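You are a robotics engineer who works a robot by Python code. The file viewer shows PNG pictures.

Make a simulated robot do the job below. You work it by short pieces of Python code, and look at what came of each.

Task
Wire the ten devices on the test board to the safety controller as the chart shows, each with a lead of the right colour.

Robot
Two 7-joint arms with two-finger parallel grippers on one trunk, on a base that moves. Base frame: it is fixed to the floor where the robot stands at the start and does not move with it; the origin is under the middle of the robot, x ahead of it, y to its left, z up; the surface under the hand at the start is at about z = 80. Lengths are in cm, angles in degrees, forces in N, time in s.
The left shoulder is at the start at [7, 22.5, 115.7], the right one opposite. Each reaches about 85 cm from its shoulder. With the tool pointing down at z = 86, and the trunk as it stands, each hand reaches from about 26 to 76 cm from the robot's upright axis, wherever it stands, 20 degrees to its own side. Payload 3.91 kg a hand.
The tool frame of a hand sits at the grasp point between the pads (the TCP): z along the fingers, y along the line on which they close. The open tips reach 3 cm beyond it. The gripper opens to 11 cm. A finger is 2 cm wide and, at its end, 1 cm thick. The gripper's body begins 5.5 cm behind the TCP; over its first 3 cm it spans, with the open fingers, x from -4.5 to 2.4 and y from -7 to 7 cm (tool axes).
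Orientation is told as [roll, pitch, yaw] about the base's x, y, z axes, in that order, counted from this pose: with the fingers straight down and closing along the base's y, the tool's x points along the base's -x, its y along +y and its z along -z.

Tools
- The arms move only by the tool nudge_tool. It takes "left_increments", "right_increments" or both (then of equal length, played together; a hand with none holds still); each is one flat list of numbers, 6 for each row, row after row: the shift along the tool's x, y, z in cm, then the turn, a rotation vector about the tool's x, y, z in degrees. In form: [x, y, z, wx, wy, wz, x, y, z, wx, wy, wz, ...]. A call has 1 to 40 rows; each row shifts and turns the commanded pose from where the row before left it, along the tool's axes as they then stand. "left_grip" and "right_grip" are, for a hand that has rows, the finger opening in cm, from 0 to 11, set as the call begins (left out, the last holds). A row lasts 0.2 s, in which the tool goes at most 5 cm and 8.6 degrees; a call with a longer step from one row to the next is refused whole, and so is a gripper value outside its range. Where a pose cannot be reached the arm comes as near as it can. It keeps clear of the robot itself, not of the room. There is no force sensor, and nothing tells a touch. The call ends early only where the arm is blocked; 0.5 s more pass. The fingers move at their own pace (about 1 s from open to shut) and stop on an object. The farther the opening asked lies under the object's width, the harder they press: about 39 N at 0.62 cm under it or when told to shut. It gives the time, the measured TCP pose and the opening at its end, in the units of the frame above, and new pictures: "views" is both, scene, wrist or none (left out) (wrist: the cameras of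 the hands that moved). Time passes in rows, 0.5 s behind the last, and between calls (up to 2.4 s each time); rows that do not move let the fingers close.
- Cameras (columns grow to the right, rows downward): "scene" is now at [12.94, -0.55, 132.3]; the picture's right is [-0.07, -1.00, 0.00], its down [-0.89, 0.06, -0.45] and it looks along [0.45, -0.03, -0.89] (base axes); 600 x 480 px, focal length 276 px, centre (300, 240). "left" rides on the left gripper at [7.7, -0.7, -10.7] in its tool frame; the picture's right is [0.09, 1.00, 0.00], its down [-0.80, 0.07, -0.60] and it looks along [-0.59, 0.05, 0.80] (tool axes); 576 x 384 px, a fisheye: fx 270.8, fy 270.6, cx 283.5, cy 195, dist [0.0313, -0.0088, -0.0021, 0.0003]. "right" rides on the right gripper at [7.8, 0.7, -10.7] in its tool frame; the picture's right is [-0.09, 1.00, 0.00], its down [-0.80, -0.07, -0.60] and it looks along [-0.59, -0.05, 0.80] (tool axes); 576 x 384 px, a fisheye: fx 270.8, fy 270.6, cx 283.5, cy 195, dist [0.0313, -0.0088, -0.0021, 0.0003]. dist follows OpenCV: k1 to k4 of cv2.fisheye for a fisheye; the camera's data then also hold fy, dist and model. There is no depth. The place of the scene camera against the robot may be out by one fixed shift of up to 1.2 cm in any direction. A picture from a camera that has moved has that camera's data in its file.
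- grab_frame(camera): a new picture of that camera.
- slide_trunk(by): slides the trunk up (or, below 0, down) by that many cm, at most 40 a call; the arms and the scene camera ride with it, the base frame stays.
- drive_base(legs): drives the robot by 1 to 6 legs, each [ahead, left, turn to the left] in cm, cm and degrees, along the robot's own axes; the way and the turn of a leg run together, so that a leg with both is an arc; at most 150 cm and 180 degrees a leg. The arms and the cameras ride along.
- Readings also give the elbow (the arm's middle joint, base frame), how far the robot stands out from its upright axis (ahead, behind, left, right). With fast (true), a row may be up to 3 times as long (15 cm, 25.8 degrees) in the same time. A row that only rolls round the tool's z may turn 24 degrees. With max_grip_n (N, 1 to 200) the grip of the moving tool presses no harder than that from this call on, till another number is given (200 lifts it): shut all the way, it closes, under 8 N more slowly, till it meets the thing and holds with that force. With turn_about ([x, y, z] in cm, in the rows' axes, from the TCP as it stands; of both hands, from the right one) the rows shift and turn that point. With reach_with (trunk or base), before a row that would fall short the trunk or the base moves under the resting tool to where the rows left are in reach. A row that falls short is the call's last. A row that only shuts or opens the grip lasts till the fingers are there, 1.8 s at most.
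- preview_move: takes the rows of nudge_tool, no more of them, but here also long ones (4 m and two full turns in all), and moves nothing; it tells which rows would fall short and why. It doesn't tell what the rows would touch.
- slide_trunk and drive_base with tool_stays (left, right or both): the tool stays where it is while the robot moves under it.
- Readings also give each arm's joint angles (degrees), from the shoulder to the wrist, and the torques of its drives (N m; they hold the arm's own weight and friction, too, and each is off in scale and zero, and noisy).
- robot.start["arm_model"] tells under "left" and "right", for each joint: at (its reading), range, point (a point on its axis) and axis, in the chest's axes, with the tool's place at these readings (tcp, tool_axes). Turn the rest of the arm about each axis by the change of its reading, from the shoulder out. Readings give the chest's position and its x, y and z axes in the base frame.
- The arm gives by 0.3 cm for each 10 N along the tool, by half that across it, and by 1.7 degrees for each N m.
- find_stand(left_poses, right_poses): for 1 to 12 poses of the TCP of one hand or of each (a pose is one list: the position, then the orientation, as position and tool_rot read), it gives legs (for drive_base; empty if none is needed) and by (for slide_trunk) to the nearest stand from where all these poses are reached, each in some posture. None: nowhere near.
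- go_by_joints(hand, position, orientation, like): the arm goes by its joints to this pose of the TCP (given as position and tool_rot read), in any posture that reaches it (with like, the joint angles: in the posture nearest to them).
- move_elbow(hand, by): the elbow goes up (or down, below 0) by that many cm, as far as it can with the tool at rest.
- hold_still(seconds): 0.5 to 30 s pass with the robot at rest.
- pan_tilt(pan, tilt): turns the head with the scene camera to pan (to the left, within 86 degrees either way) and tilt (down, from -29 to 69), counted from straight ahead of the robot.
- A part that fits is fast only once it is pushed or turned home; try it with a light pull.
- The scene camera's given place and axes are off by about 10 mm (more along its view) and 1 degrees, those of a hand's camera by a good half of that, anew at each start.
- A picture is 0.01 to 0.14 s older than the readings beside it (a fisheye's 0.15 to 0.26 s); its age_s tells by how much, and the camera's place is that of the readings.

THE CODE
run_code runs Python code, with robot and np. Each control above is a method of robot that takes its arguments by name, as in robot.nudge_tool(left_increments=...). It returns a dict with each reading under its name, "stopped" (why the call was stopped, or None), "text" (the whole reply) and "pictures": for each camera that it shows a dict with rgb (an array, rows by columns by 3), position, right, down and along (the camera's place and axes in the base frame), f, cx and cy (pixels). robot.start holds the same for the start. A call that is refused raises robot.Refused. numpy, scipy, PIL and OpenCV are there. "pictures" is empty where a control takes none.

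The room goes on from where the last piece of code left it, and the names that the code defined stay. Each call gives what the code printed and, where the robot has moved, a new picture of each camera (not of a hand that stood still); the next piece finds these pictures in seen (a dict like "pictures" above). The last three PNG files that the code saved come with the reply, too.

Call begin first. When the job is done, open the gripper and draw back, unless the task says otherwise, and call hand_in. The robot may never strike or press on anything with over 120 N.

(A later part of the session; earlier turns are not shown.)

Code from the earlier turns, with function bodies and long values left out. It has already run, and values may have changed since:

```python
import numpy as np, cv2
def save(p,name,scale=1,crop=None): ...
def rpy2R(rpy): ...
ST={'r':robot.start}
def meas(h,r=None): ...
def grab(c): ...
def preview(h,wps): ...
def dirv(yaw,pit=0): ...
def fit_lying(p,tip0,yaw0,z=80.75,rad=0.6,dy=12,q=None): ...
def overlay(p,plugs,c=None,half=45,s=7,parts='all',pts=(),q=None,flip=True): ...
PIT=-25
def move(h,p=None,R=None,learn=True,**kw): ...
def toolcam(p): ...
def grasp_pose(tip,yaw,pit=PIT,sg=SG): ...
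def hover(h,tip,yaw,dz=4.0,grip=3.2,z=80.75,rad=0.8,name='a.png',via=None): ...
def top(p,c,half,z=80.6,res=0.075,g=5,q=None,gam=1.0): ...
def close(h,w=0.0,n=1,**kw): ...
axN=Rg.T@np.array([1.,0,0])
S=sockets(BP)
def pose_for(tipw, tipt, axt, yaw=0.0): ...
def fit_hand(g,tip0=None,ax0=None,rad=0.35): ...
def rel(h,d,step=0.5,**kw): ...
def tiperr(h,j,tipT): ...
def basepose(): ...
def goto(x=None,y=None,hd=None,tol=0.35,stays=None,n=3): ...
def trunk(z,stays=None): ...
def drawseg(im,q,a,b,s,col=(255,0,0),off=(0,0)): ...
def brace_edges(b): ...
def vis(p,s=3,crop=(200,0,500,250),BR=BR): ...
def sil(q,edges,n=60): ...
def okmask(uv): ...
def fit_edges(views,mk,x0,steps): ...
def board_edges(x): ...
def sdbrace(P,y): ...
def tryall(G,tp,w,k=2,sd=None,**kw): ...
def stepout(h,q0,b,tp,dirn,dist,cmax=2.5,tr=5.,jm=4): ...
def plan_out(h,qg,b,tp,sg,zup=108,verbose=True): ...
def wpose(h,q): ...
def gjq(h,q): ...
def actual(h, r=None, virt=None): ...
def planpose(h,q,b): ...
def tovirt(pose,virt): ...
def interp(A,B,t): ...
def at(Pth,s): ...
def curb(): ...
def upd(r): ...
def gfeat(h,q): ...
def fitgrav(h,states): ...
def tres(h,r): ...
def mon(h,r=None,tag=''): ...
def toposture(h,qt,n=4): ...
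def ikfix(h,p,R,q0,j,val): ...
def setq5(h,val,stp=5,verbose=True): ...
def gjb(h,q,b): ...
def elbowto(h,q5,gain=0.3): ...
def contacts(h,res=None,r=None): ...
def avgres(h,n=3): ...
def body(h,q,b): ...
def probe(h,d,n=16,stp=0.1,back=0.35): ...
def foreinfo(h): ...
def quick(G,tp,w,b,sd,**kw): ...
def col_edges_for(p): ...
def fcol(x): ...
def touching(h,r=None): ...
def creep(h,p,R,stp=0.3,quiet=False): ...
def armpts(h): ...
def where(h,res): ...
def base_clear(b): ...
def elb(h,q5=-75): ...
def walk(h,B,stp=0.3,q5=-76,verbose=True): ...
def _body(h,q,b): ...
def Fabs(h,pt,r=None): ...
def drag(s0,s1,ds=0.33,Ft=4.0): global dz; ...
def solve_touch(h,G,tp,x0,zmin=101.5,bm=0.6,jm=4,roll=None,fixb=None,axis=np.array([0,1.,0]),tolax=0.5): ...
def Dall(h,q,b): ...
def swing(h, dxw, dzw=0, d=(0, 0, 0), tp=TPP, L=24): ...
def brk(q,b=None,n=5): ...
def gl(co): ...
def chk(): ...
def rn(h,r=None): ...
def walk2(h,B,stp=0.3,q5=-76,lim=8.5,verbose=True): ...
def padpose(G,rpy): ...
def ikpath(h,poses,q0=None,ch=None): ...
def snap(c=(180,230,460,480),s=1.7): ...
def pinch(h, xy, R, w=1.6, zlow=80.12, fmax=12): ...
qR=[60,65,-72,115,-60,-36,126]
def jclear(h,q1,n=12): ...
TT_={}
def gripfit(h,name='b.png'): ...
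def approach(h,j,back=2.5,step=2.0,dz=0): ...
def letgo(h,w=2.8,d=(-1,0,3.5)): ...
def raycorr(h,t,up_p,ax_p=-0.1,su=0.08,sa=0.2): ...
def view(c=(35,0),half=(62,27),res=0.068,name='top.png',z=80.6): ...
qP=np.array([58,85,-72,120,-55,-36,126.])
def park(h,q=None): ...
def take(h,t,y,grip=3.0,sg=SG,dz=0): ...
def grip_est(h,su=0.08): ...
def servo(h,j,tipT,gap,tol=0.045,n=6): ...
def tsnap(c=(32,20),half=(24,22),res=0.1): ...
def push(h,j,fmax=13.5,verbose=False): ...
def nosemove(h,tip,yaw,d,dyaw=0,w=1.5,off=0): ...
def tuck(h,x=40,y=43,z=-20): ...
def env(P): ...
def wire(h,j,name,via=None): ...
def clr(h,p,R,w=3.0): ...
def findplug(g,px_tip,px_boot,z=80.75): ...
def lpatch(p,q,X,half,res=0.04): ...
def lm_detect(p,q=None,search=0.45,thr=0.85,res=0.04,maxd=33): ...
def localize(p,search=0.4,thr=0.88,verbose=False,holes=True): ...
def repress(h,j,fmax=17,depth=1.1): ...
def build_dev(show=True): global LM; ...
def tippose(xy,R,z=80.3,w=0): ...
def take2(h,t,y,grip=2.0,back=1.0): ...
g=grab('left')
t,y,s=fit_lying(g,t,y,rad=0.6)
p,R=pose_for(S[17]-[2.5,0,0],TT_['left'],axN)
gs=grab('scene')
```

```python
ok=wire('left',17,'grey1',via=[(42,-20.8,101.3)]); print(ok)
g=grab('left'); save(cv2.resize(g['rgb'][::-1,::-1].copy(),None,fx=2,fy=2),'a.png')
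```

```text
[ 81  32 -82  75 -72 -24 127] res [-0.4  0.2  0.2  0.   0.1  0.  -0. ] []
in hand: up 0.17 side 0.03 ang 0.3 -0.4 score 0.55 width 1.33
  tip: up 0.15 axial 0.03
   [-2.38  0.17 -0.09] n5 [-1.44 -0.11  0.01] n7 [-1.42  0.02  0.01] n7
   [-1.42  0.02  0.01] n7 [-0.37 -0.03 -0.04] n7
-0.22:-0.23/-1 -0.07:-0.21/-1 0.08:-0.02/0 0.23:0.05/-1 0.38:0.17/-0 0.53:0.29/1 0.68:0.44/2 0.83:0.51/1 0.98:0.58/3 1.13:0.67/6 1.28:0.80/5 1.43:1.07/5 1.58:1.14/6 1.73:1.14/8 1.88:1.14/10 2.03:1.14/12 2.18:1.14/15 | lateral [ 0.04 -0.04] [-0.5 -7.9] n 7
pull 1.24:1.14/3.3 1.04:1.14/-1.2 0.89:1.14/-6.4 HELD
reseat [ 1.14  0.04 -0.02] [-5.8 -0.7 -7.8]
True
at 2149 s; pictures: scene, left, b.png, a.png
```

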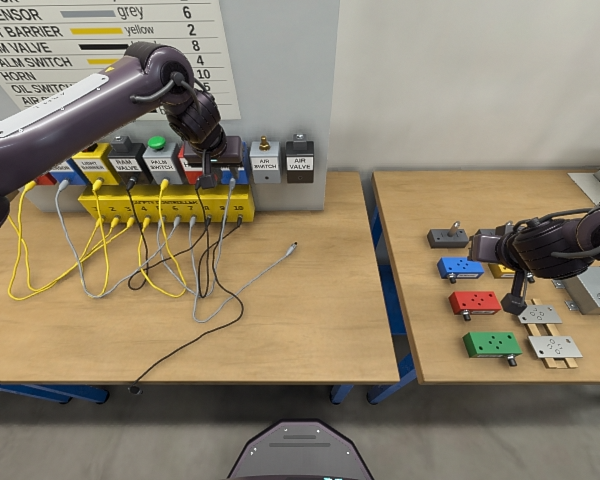

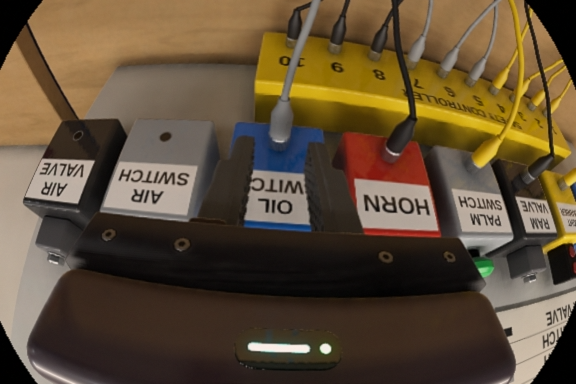

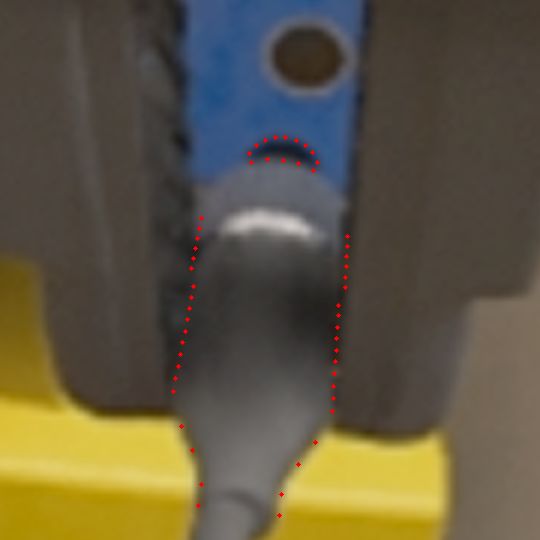

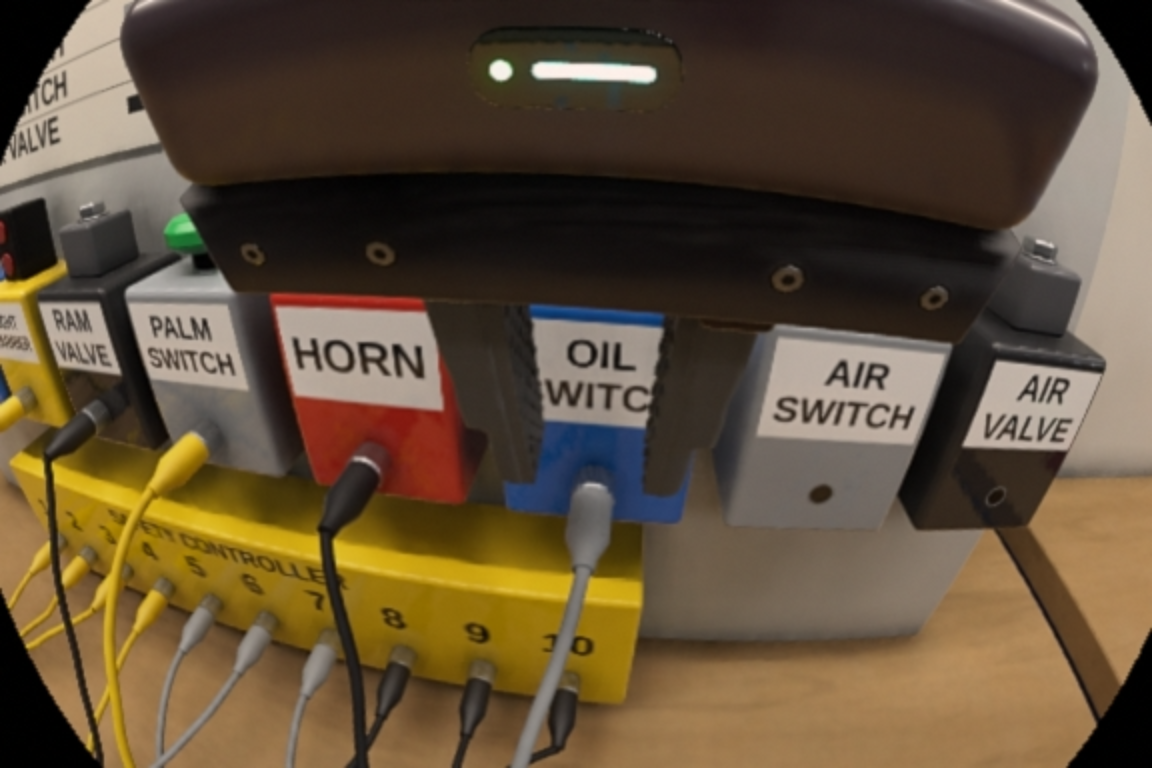

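```python
localize(g); cd=build_dev(show=False)
move('left',(40,-20.8,107),[0,PIT-3,-3]); move('left',(33,-17,104),[0,PIT-3,-10]); gjq('left',qP)
goto(-26,-22,0)
gs=view((28,-20),(32,26),0.06)
save(cv2.resize(gs['rgb'][260:400,170:370],None,fx=5,fy=5,interpolation=cv2.INTER_CUBIC),'a.png')
```

```text
10 none | 11 19 22.8 | 12 19 22.7 | 13 18 22.7 | 14 26 22.9 | 15 10 20.0 | 16 15 29.9 | 17 1 19.9 | 18 26 22.9 | 19 22 30.0 | 
base [-25.91 -21.68   0.5 ]
at 2156 s; pictures: scene, right, left, top.png, a.png
```

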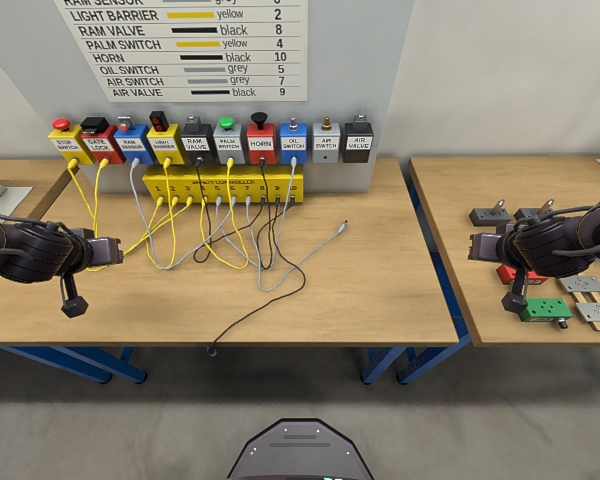

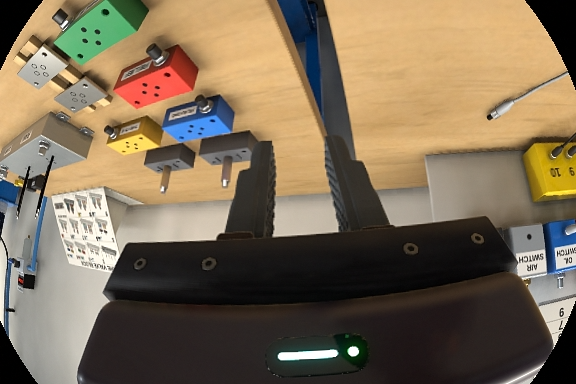

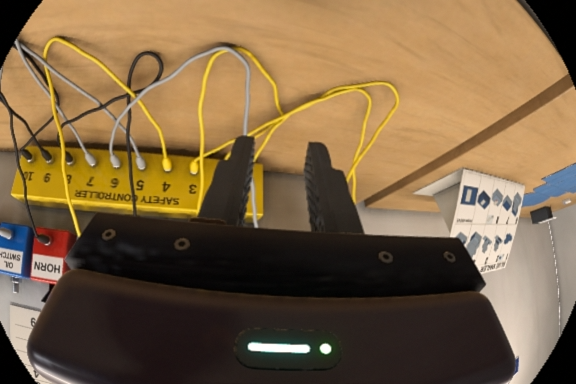

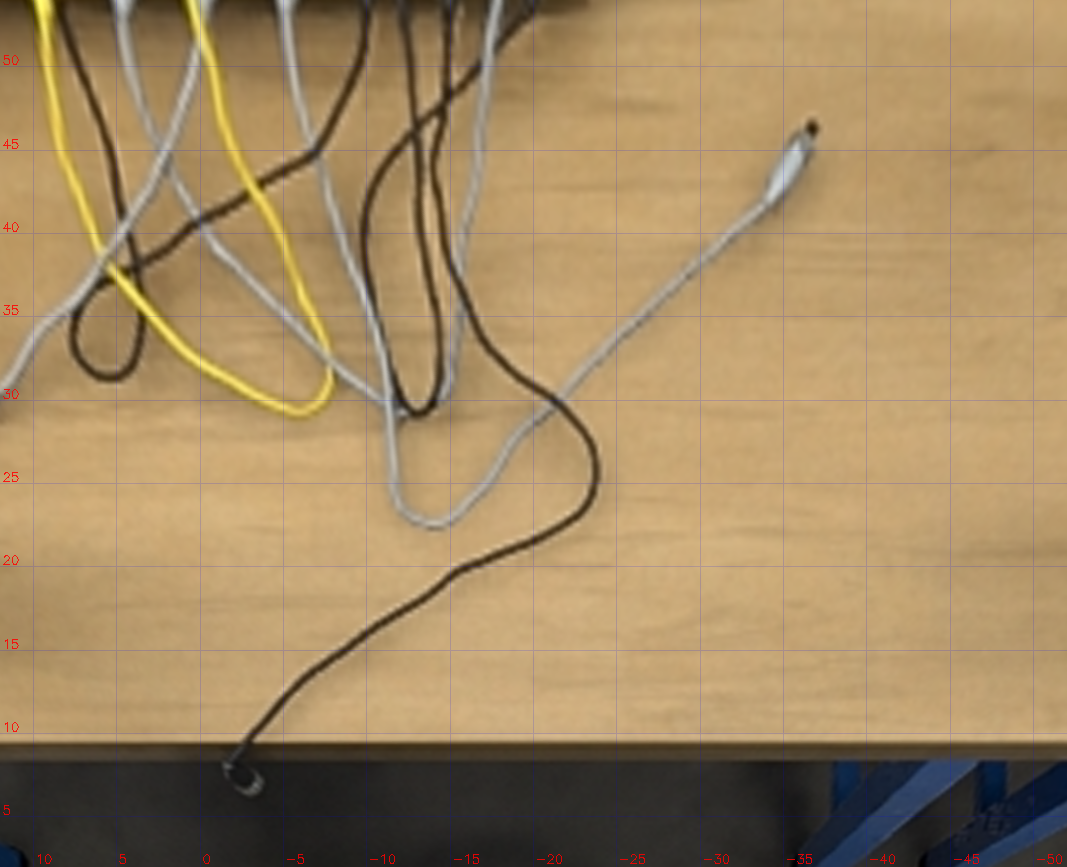

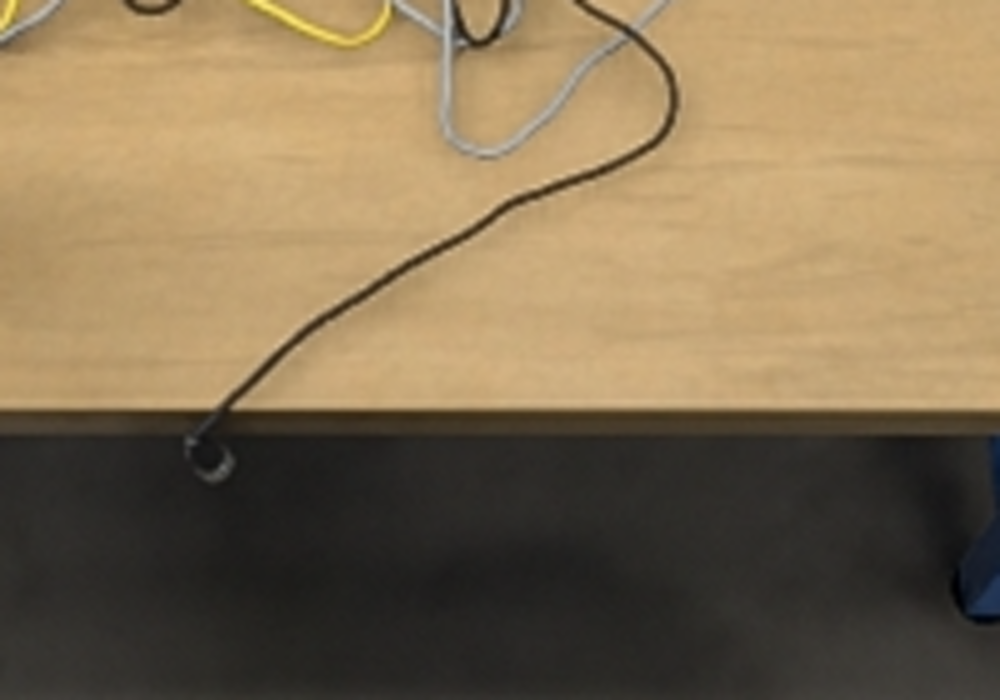

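```python
print(actual('left',virt=[-27,10,-10,129]))
goto(-27,10,-10); gjq('right',np.array(qR,float)); print(meas('right')[0])
for pit,yw in [(-15,-38),(-25,-38),(-15,-25)]:
    Rs=rpy2R([0,pit,yw]); print(pit,yw); r=preview('right',[(tippose((12.3,-5),Rs,87,1.6),Rs),(tippose((12.3,-5),Rs,80.1,1.6),Rs),(tippose((14,-8),Rs,90,1.6),Rs)])
```

```text
{}
base [-26.69   9.84 -10.1 ]
[ 19.36 -23.67  96.96]
-15 -38
right hand would fall short: row 1, 2, 3 (row 1: joint 5, 7 at its end (1 is at the shoulder); short by 9.8 cm and 15.0 degrees; another posture of the arm reaches the last pose; with reach_with the robot looks for a place from which the rows are in reach)
-25 -38
right hand would fall short: row 1, 2, 3 (row 1: joint 5, 7 at its end (1 is at the shoulder); short by 10.7 cm and 13.0 degrees; another posture of the arm reaches the last pose; with reach_with the robot looks for a place from which the rows are in reach)
-15 -25
right hand would fall short: row 1, 2, 3 (row 1: joint 5, 7 at its end (1 is at the shoulder); short by 5.8 cm and 6.0 degrees; another posture of the arm reaches the last pose; with reach_with the robot looks for a place from which the rows are in reach)
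at 2163 s; pictures: scene, right, left
```

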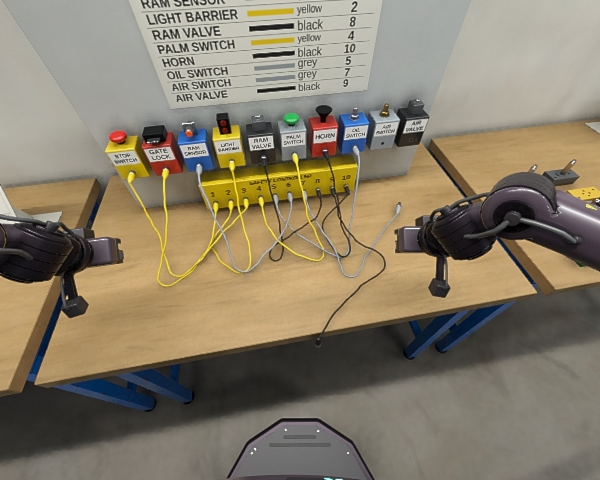

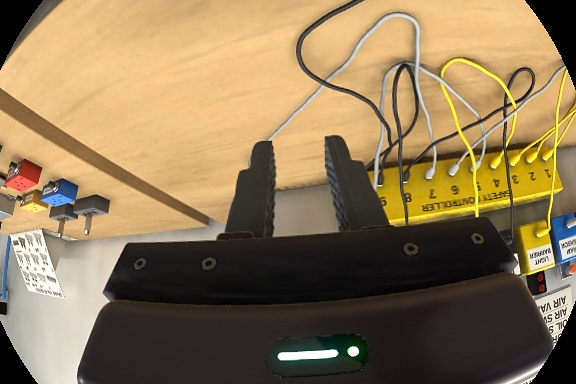

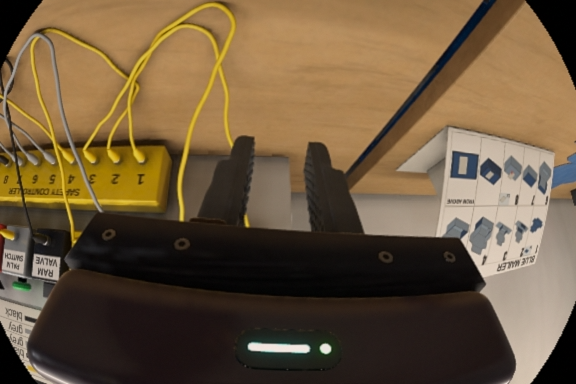

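```python
print(actual('left',virt=[-38,30,-10,129]),actual('right',virt=[-38,30,-10,129]))
goto(-38,30,-10); print(meas('right')[0])
for pit,yw in [(-15,-38),(-25,-38)]:
    Rs=rpy2R([0,pit,yw]); print(pit,yw); r=preview('right',[(tippose((12.3,-5),Rs,87,1.6),Rs),(tippose((12.3,-5),Rs,80.1,1.6),Rs),(tippose((14,-8),Rs,90,1.6),Rs)])
```

```text
{} {}
base [-38.01  29.68 -10.1 ]
[ 8.07 -3.59 96.85]
-15 -38
every row is in reach
-25 -38
every row is in reach
at 2165 s; pictures: scene, right, left
```

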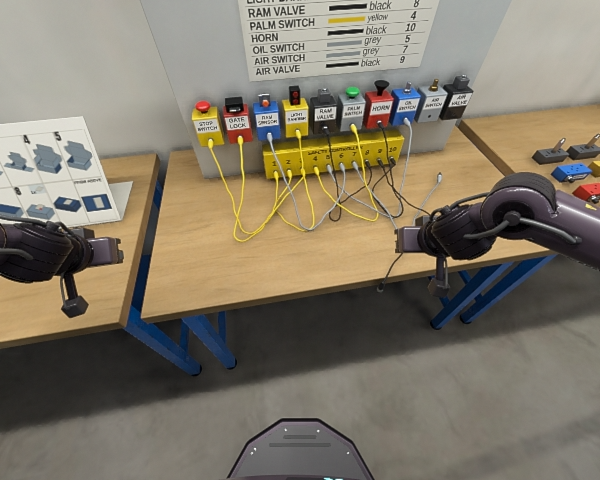

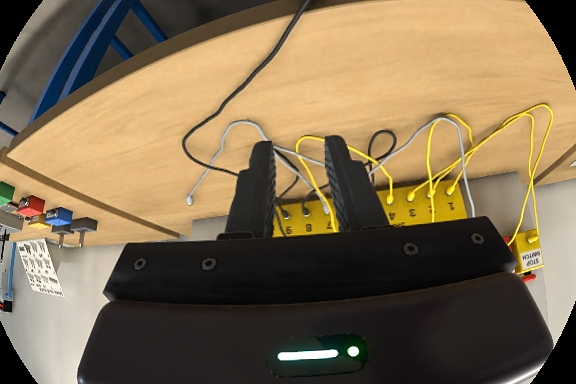

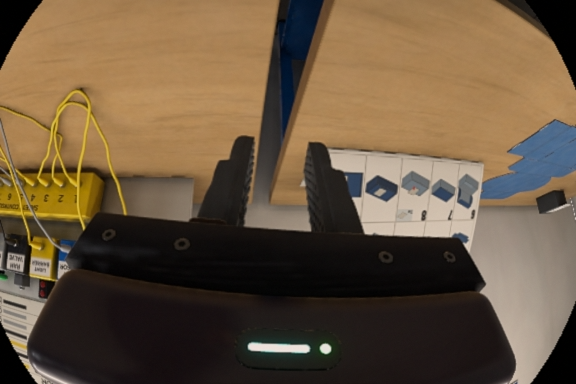

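```python
Rs=rpy2R([0,-12,-40]); move('right',tippose((12.3,-5),Rs,85,2.0),Rs,grip=2.0,pad=2); mon('right')
g=grab('right'); save(top(g,(11,-4),(8,8),z=80.25,res=0.025,g=1,gam=0.8),'b.png')
```

```text
[ 59  42 -70  80 -78 -32 150] res [-0.6  0.5 -0.2  0.   0.1 -0.  -0.1] []
at 2167 s; pictures: scene, right, b.png
```

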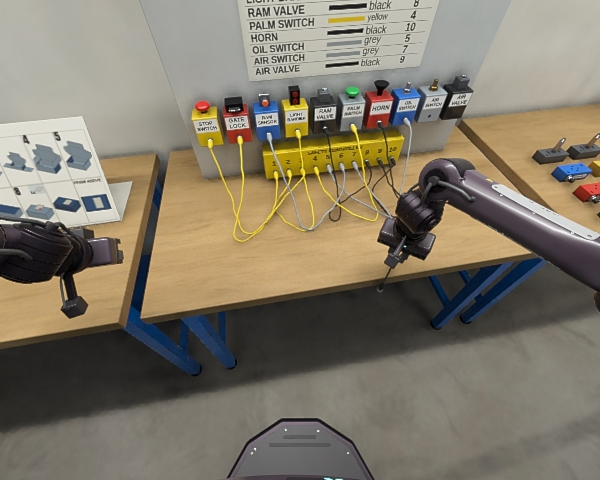

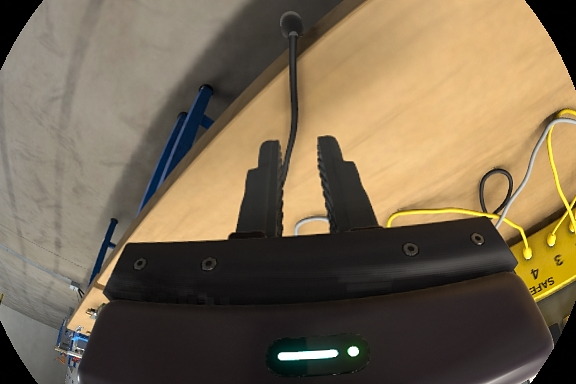

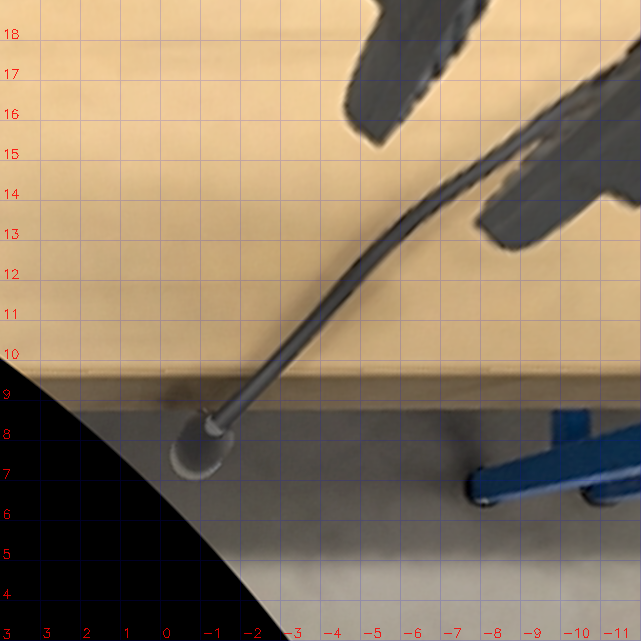

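```python
Rs=rpy2R([0,-12,-42])
ok=pinch('right',(11.8,-4.7),Rs,w=2.0,zlow=80.15,fmax=15); print(ok)
if ok and 0.2<ST['r']['right_width']<0.6:
    rel('right',[0,0,4],step=1); rel('right',[1,-1,5],step=1.5,pad=2); mon('right')
g=grab('right'); save(cv2.resize(g['rgb'],None,fx=2,fy=2),'a.png')
```

```text
down [ 0.11 -0.06  0.03] [ 0.5  0.  -0.9]
width 0.39
True
 [ 71  43 -79  82 -81 -25 158] res [-0.6 -0.2 -0.1 -0.4 -0.  -0.1 -0. ] []
at 2174 s; pictures: scene, right, a.png
```

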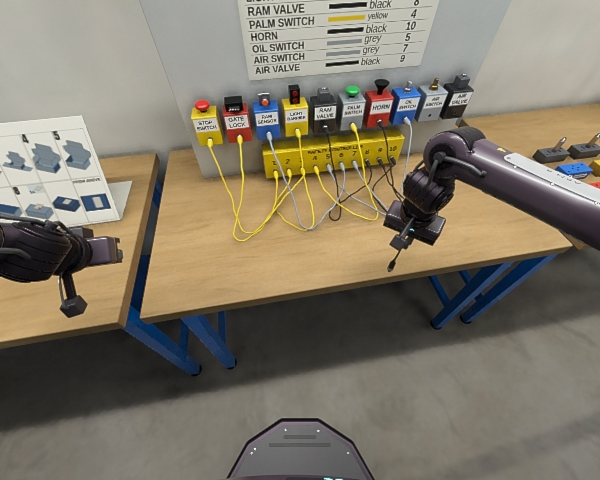

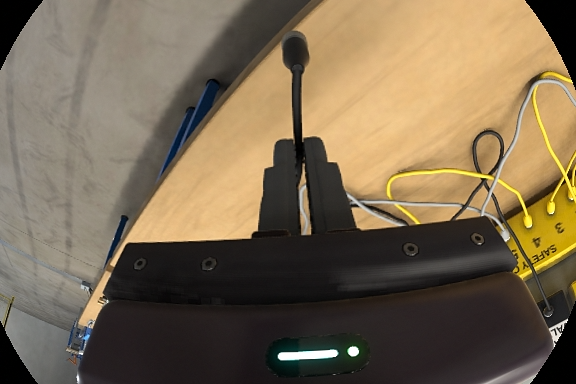

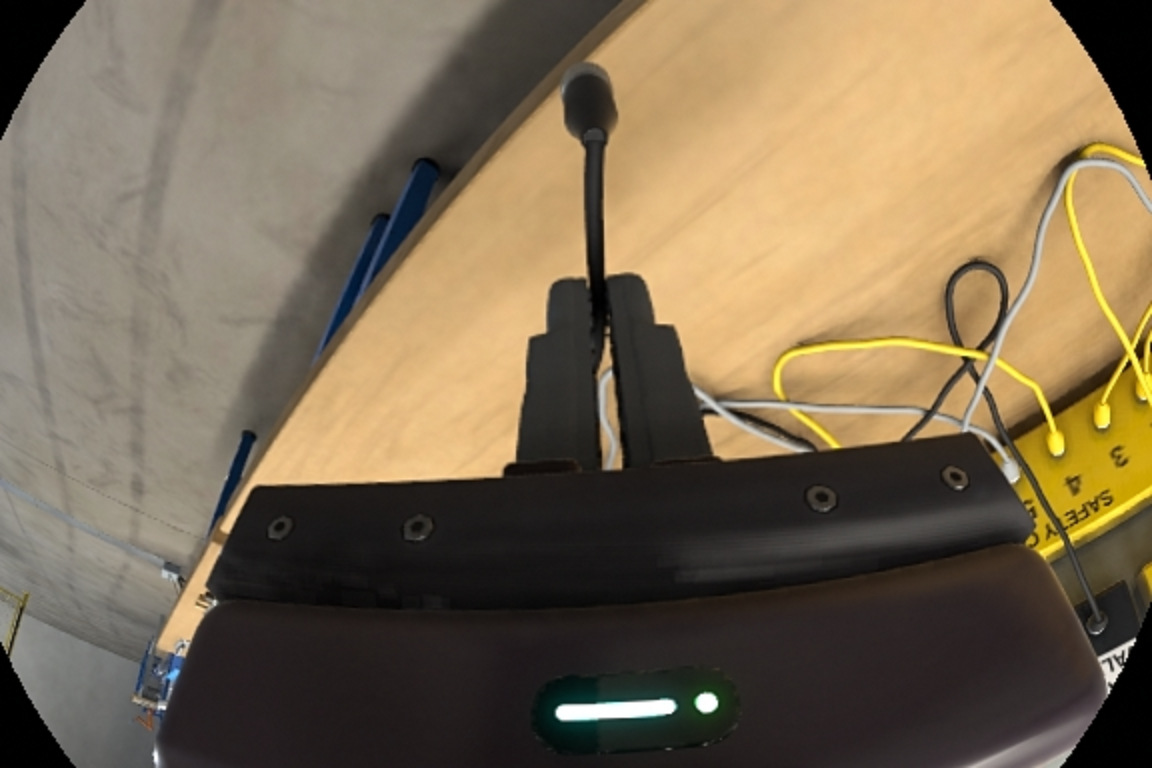

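```python
move('right',(15,-11,96),[0,-10,-5],step=1.2,rstep=4); mon('right')
goto(-30,8,0,stays='right'); mon('right'); ims=[]; snap((220,180,520,400),2)
move('right',(16,-27,97),[0,-5,45],step=1.2,rstep=4); mon('right')
goto(-24,-18,0,stays='right'); mon('right'); snap((200,180,500,400),2)
save(np.hstack(ims),'a.png')
```

```text
[ 78  47 -83  73 -76 -11 109] res [ 0.3  0.4  0.2  0.  -0.  -0.1  0. ] []
base [-30.24   8.25  -0.1 ]
 [ 75  50 -84 112 -84 -20 155] res [-0.5  0.2  0.  -0.5  0.1 -0.  -0. ] []
 [ 90  71 -99 102 -76  -1  77] res [-0.6 -0.  -0.   0.2 -0.1  0.   0.1] []
base [-24.29 -18.03   0.2 ]
 [ 88  36 -96 116 -80  -8 125] res [ 0.2  0.5 -0.1  0.3 -0.1 -0.  -0. ] []
at 2198 s; pictures: scene, right, left, a.png
```

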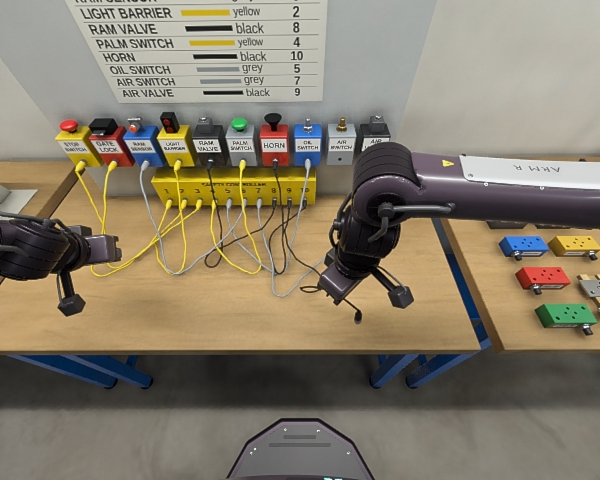

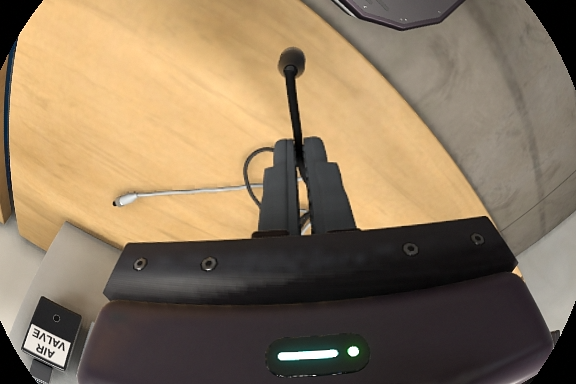

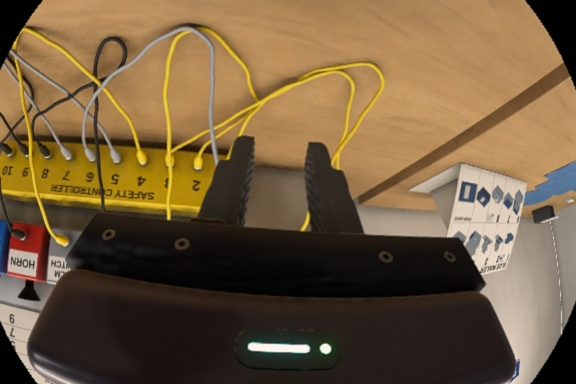

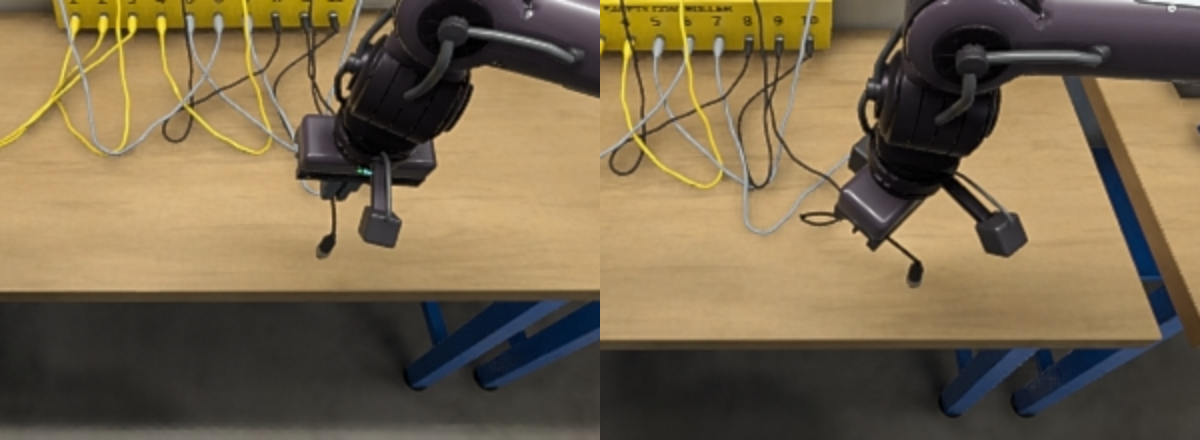

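```python
move('right',(19,-44,95),[0,-5,85],step=1.2,rstep=4); mon('right')
goto(-20,-41,0,stays='right'); mon('right')
gs=view((32,-30),(30,26),0.06)
p,R=grasp_pose(np.array([46.6,-37,80.75]),-33); gjq('left',np.array(qR,float)); r=preview('left',[(p+[0,0,10],R),(p,R),((42,-29.4,101.3),[0,PIT,0]),((52.5,-29.4,101.3),[0,PIT,0])])
```

```text
[  98   61 -114  111  -69    1   54] res [-0.   0.  -0.1  0.2 -0.  -0.1  0. ] []
base [-19.77 -41.15   0.4 ]
 [  92   24 -105  111  -71   -4   91] res [-0.2 -0.4  0.1  0.  -0.  -0.1  0. ] []
every row is in reach
at 2211 s; pictures: scene, right, left, top.png
```

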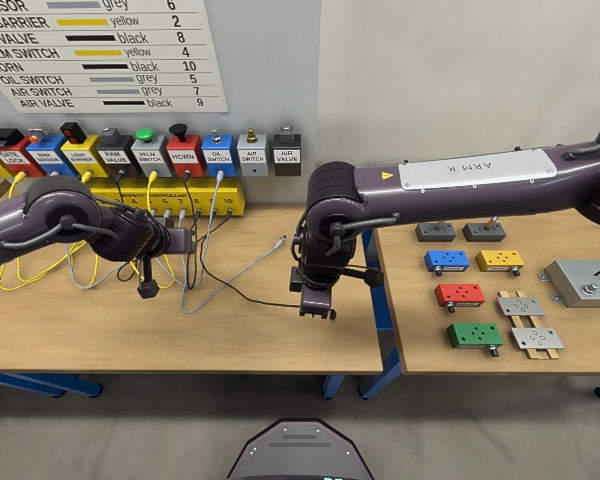

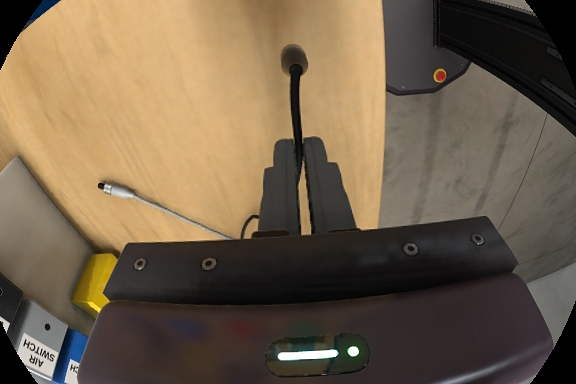

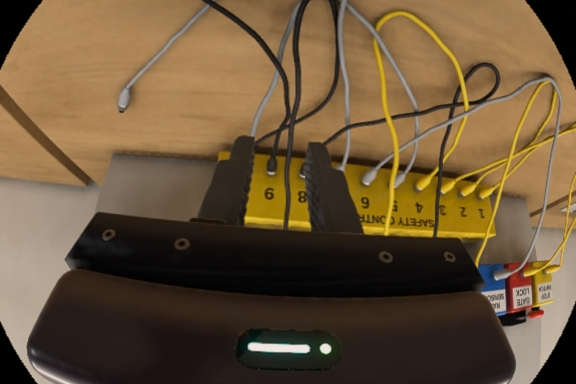

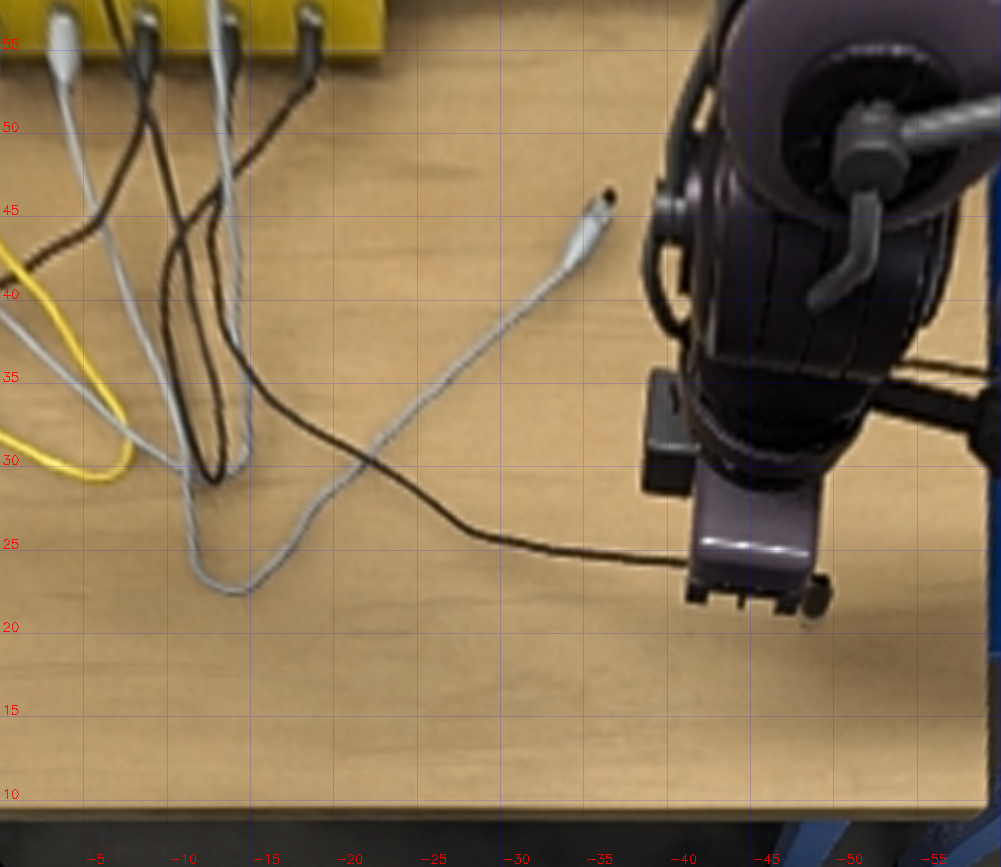

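```python
t,y=hover('left',(46.5,-36.7),-33,via=95,grip=2.8); mon('left')
g=grab('left'); t2,y2,s=fit_lying(g,t,y,rad=0.2); print(s)
if s>0.42 and take('left',t,y,grip=2.8):
    rel('left',[0,0,3.5],step=1.5,pad=1); grip_est('left')
    move('left',(41,-31,94),[0,PIT,-18],step=1.2,rstep=4); move('left',(41,-29.4,101.3),[0,PIT,0],step=1.2,rstep=4); mon('left'); mon('right')
```

```text
plug [ 46.38 -36.87  80.75] -31.5 score 0.5
 [ 67  19 -84  60 -51 -18  86] res [-0.5 -0.2 -0.2  0.2  0.  -0.1  0.1] []
0.49104487391474855
at [0.   0.11 0.09] width 1.36 F [-0.1  0.4  0.4]
in hand: up -0.07 side 0.01 ang -0.1 -0.8 score 0.86 width 1.36
  tip: up 0.00 axial -0.12
 [ 77  29 -76  84 -79 -32 137] res [ 0.1  0.2  0.1 -0.1  0.  -0.  -0.1] []
 [  91   24 -105  110  -70   -4   91] res [ 0.3 -0.1  0.3  0.3  0.  -0.   0. ] []
at 2225 s; pictures: scene, left, a.png, b.png
```

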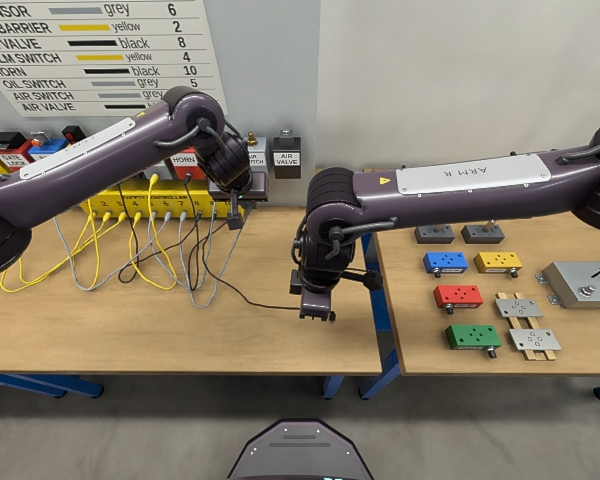

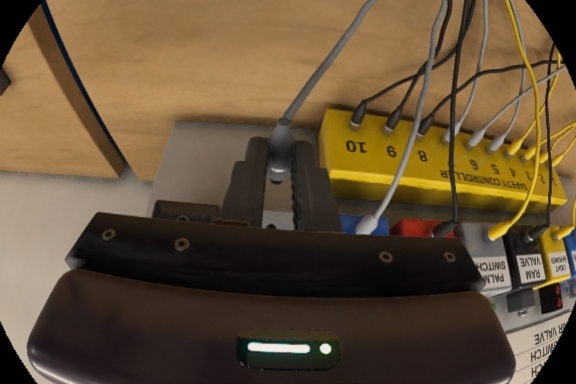

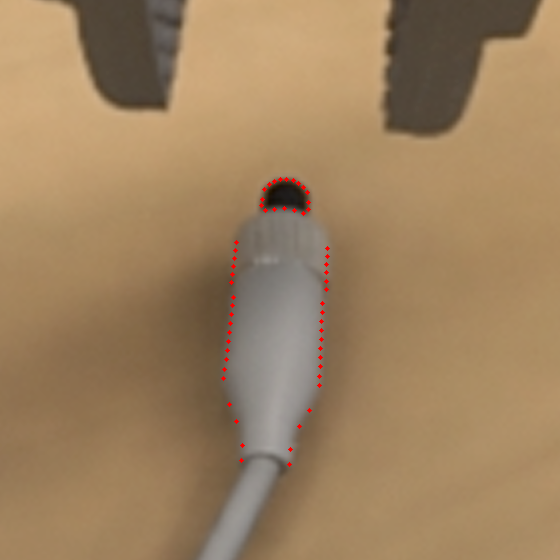

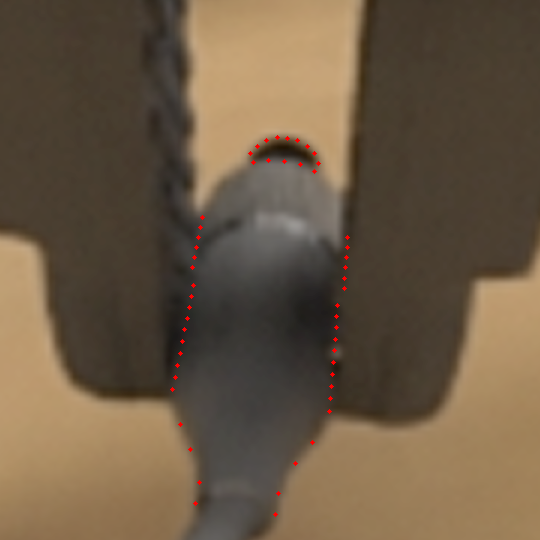

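```python
ok=wire('left',18,'grey2',via=[(43,-29.4,101.3)]); print(ok)
g=grab('left'); localize(g,verbose=True); save(cv2.resize(g['rgb'][::-1,::-1].copy(),None,fx=2,fy=2),'a.png')
```

```text
[ 82  22 -81  65 -72 -26 127] res [ 0.5  0.4 -0.1  0.1  0.1 -0.1  0. ] []
in hand: up -0.07 side 0.01 ang 0.0 -0.8 score 0.69 width 1.36
  tip: up 0.01 axial -0.12
   [-2.47  0.11  0.06] n5 [-1.3  -0.06 -0.02] n5
   [-1.31 -0.06 -0.01] n5 [-0.33  0.12  0.02] n5 [-0.29 -0.12  0.03] n5 [-0.36  0.09  0.02] n5 [-0.4  -0.09  0.01] n5 [-0.36  0.01 -0.01] n5
-0.21:-0.32/0 -0.06:-0.12/-0 0.09:-0.04/1 0.24:0.09/1 0.39:0.13/3 0.54:0.36/4 0.69:0.40/4 0.84:0.50/5 0.99:0.50/6 1.14:0.92/6 1.29:0.85/6 1.44:1.00/8 1.59:1.00/10 1.74:0.99/13 1.89:0.99/15 | lateral [0.05 0.04] [ 0.5 -2. ] n 4
pull 1.09:0.99/5.5 0.89:0.99/0.5 0.74:0.99/-3.3 HELD
reseat [1.01 0.04 0.04] [-5.4 -0.2 -4.4]
True
loc ['s19', 'd9', 'd10', 'L16', 'L17', 'L19'] [ 0.14  0.14 -0.22] [ 0.02 -0.03  0.07] [0.2 0.2 0.2 0.2 0.1 0.3]
at 2247 s; pictures: scene, left, b.png, a.png
```

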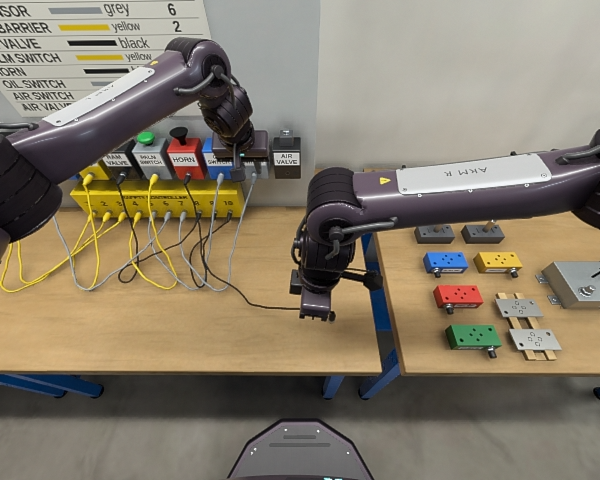

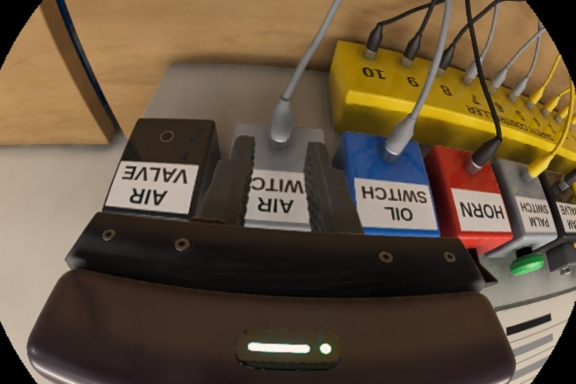

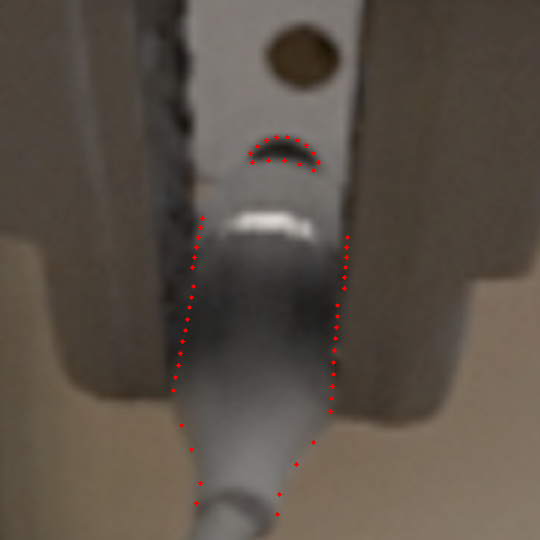

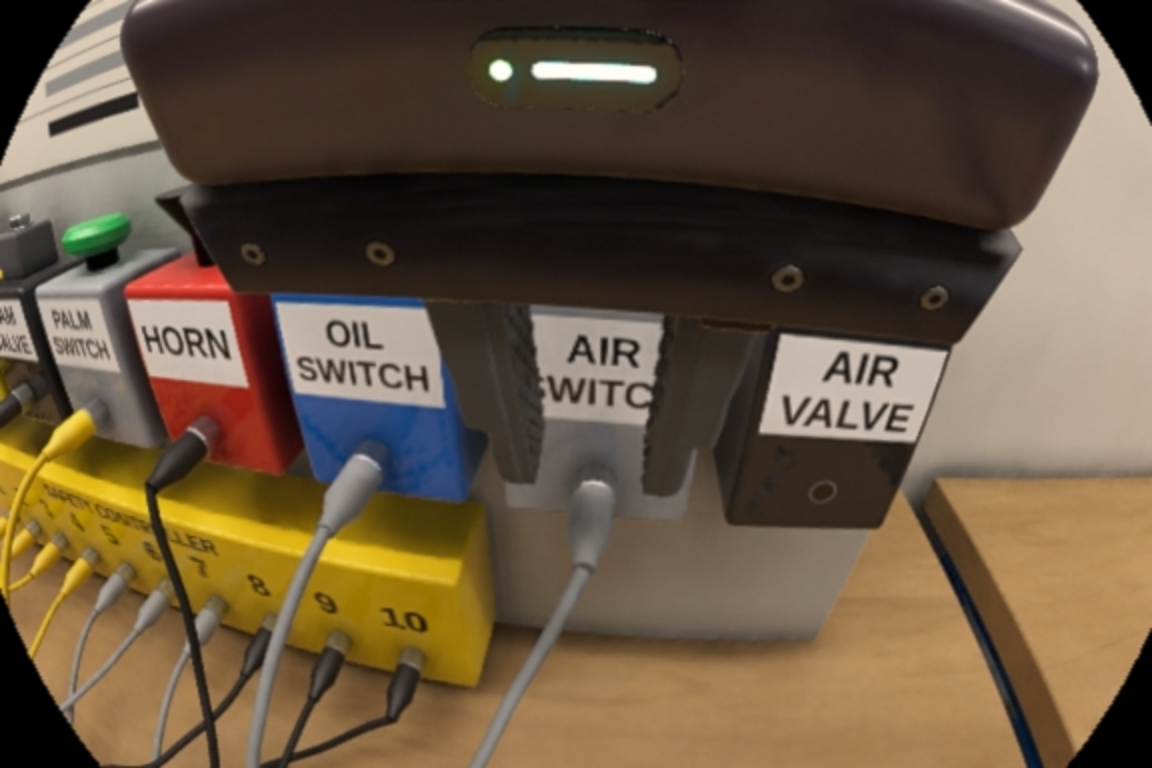

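```python
move('left',(40,-29.4,107),[0,PIT-3,-3]); move('left',(33,-18,104),[0,PIT-3,-10]); gjq('left',qP)
move('right',(31,-43,94),[0,-5,90],step=1.2,rstep=4); mon('right'); ims=[]
g1=grab('right'); snap((200,200,400,380),2.5)
move('right',(31,-43,90),[0,-5,90],step=1.0,pad=3); g=grab('right'); snap((200,200,400,380),2.5)
save(np.hstack(ims),'a.png'); save(np.hstack([cv2.resize(x['rgb'][0:200,190:400],None,fx=3,fy=3) for x in(g1,g)]),'b.png')
```

```text
[  90   16 -106   82  -70    4   66] res [-0.   0.3  0.1  0.2  0.1 -0.1  0. ] []
at 2258 s; pictures: scene, right, left, a.png, b.png
```

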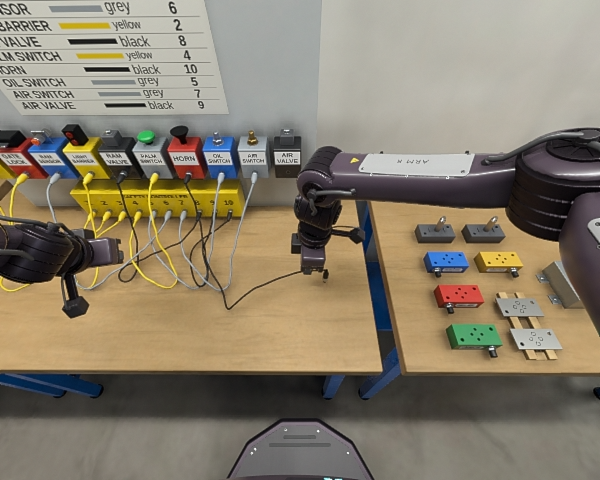

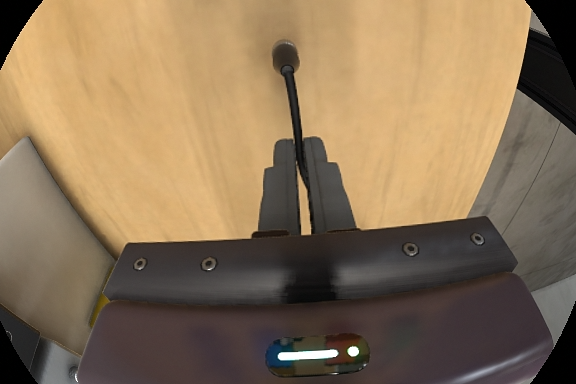

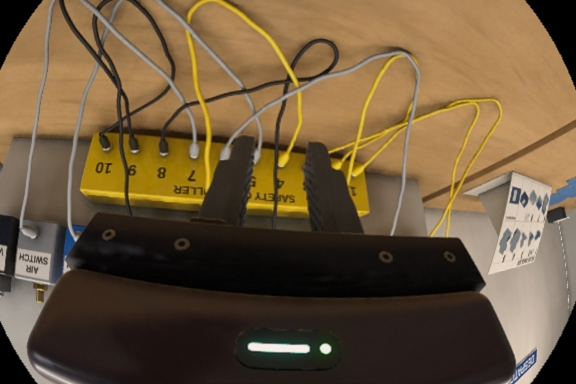

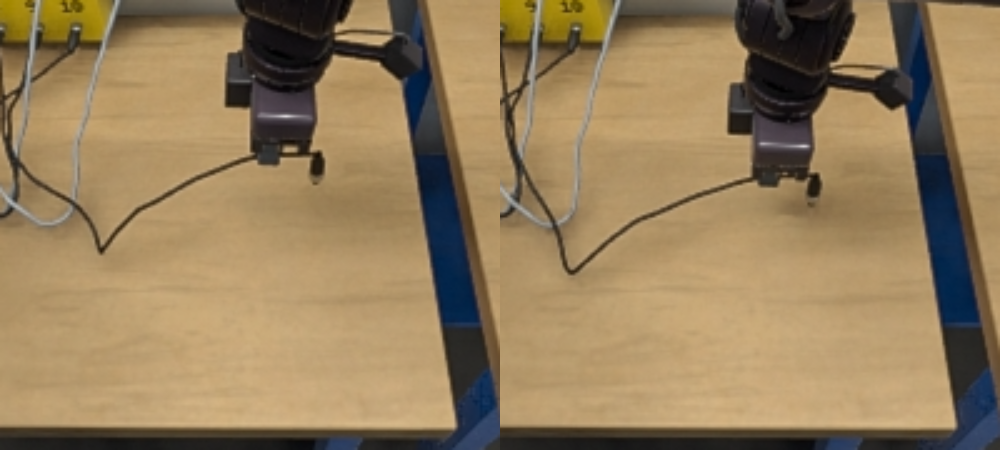

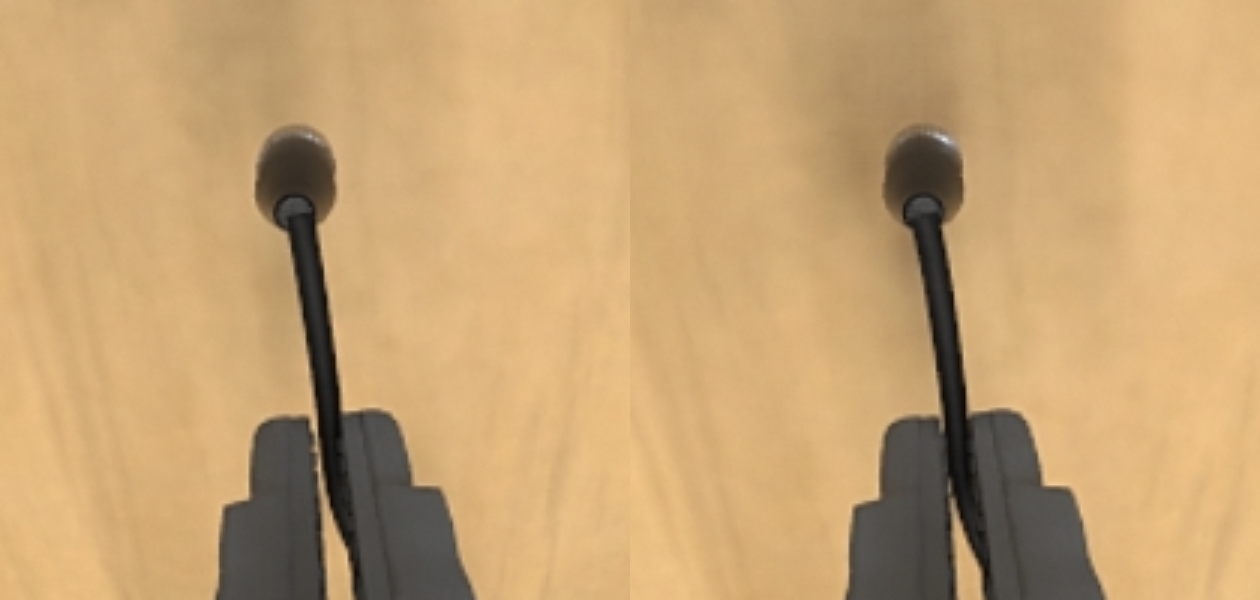

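```python
ims=[]
for dx,z in [(0,88.5),(-1.8,88.0),(-3.5,87.0),(-5,85.4),(-6,83.8)]:
    move('right',(31+dx,-43,z),[0,-5,90],step=0.6,pad=1); g=grab('right'); ims.append(cv2.resize(g['rgb'][0:200,150:400],None,fx=1.5,fy=1.5))
save(np.hstack(ims),'b.png')
```

```text
at 2267 s; pictures: scene, right, b.png
```

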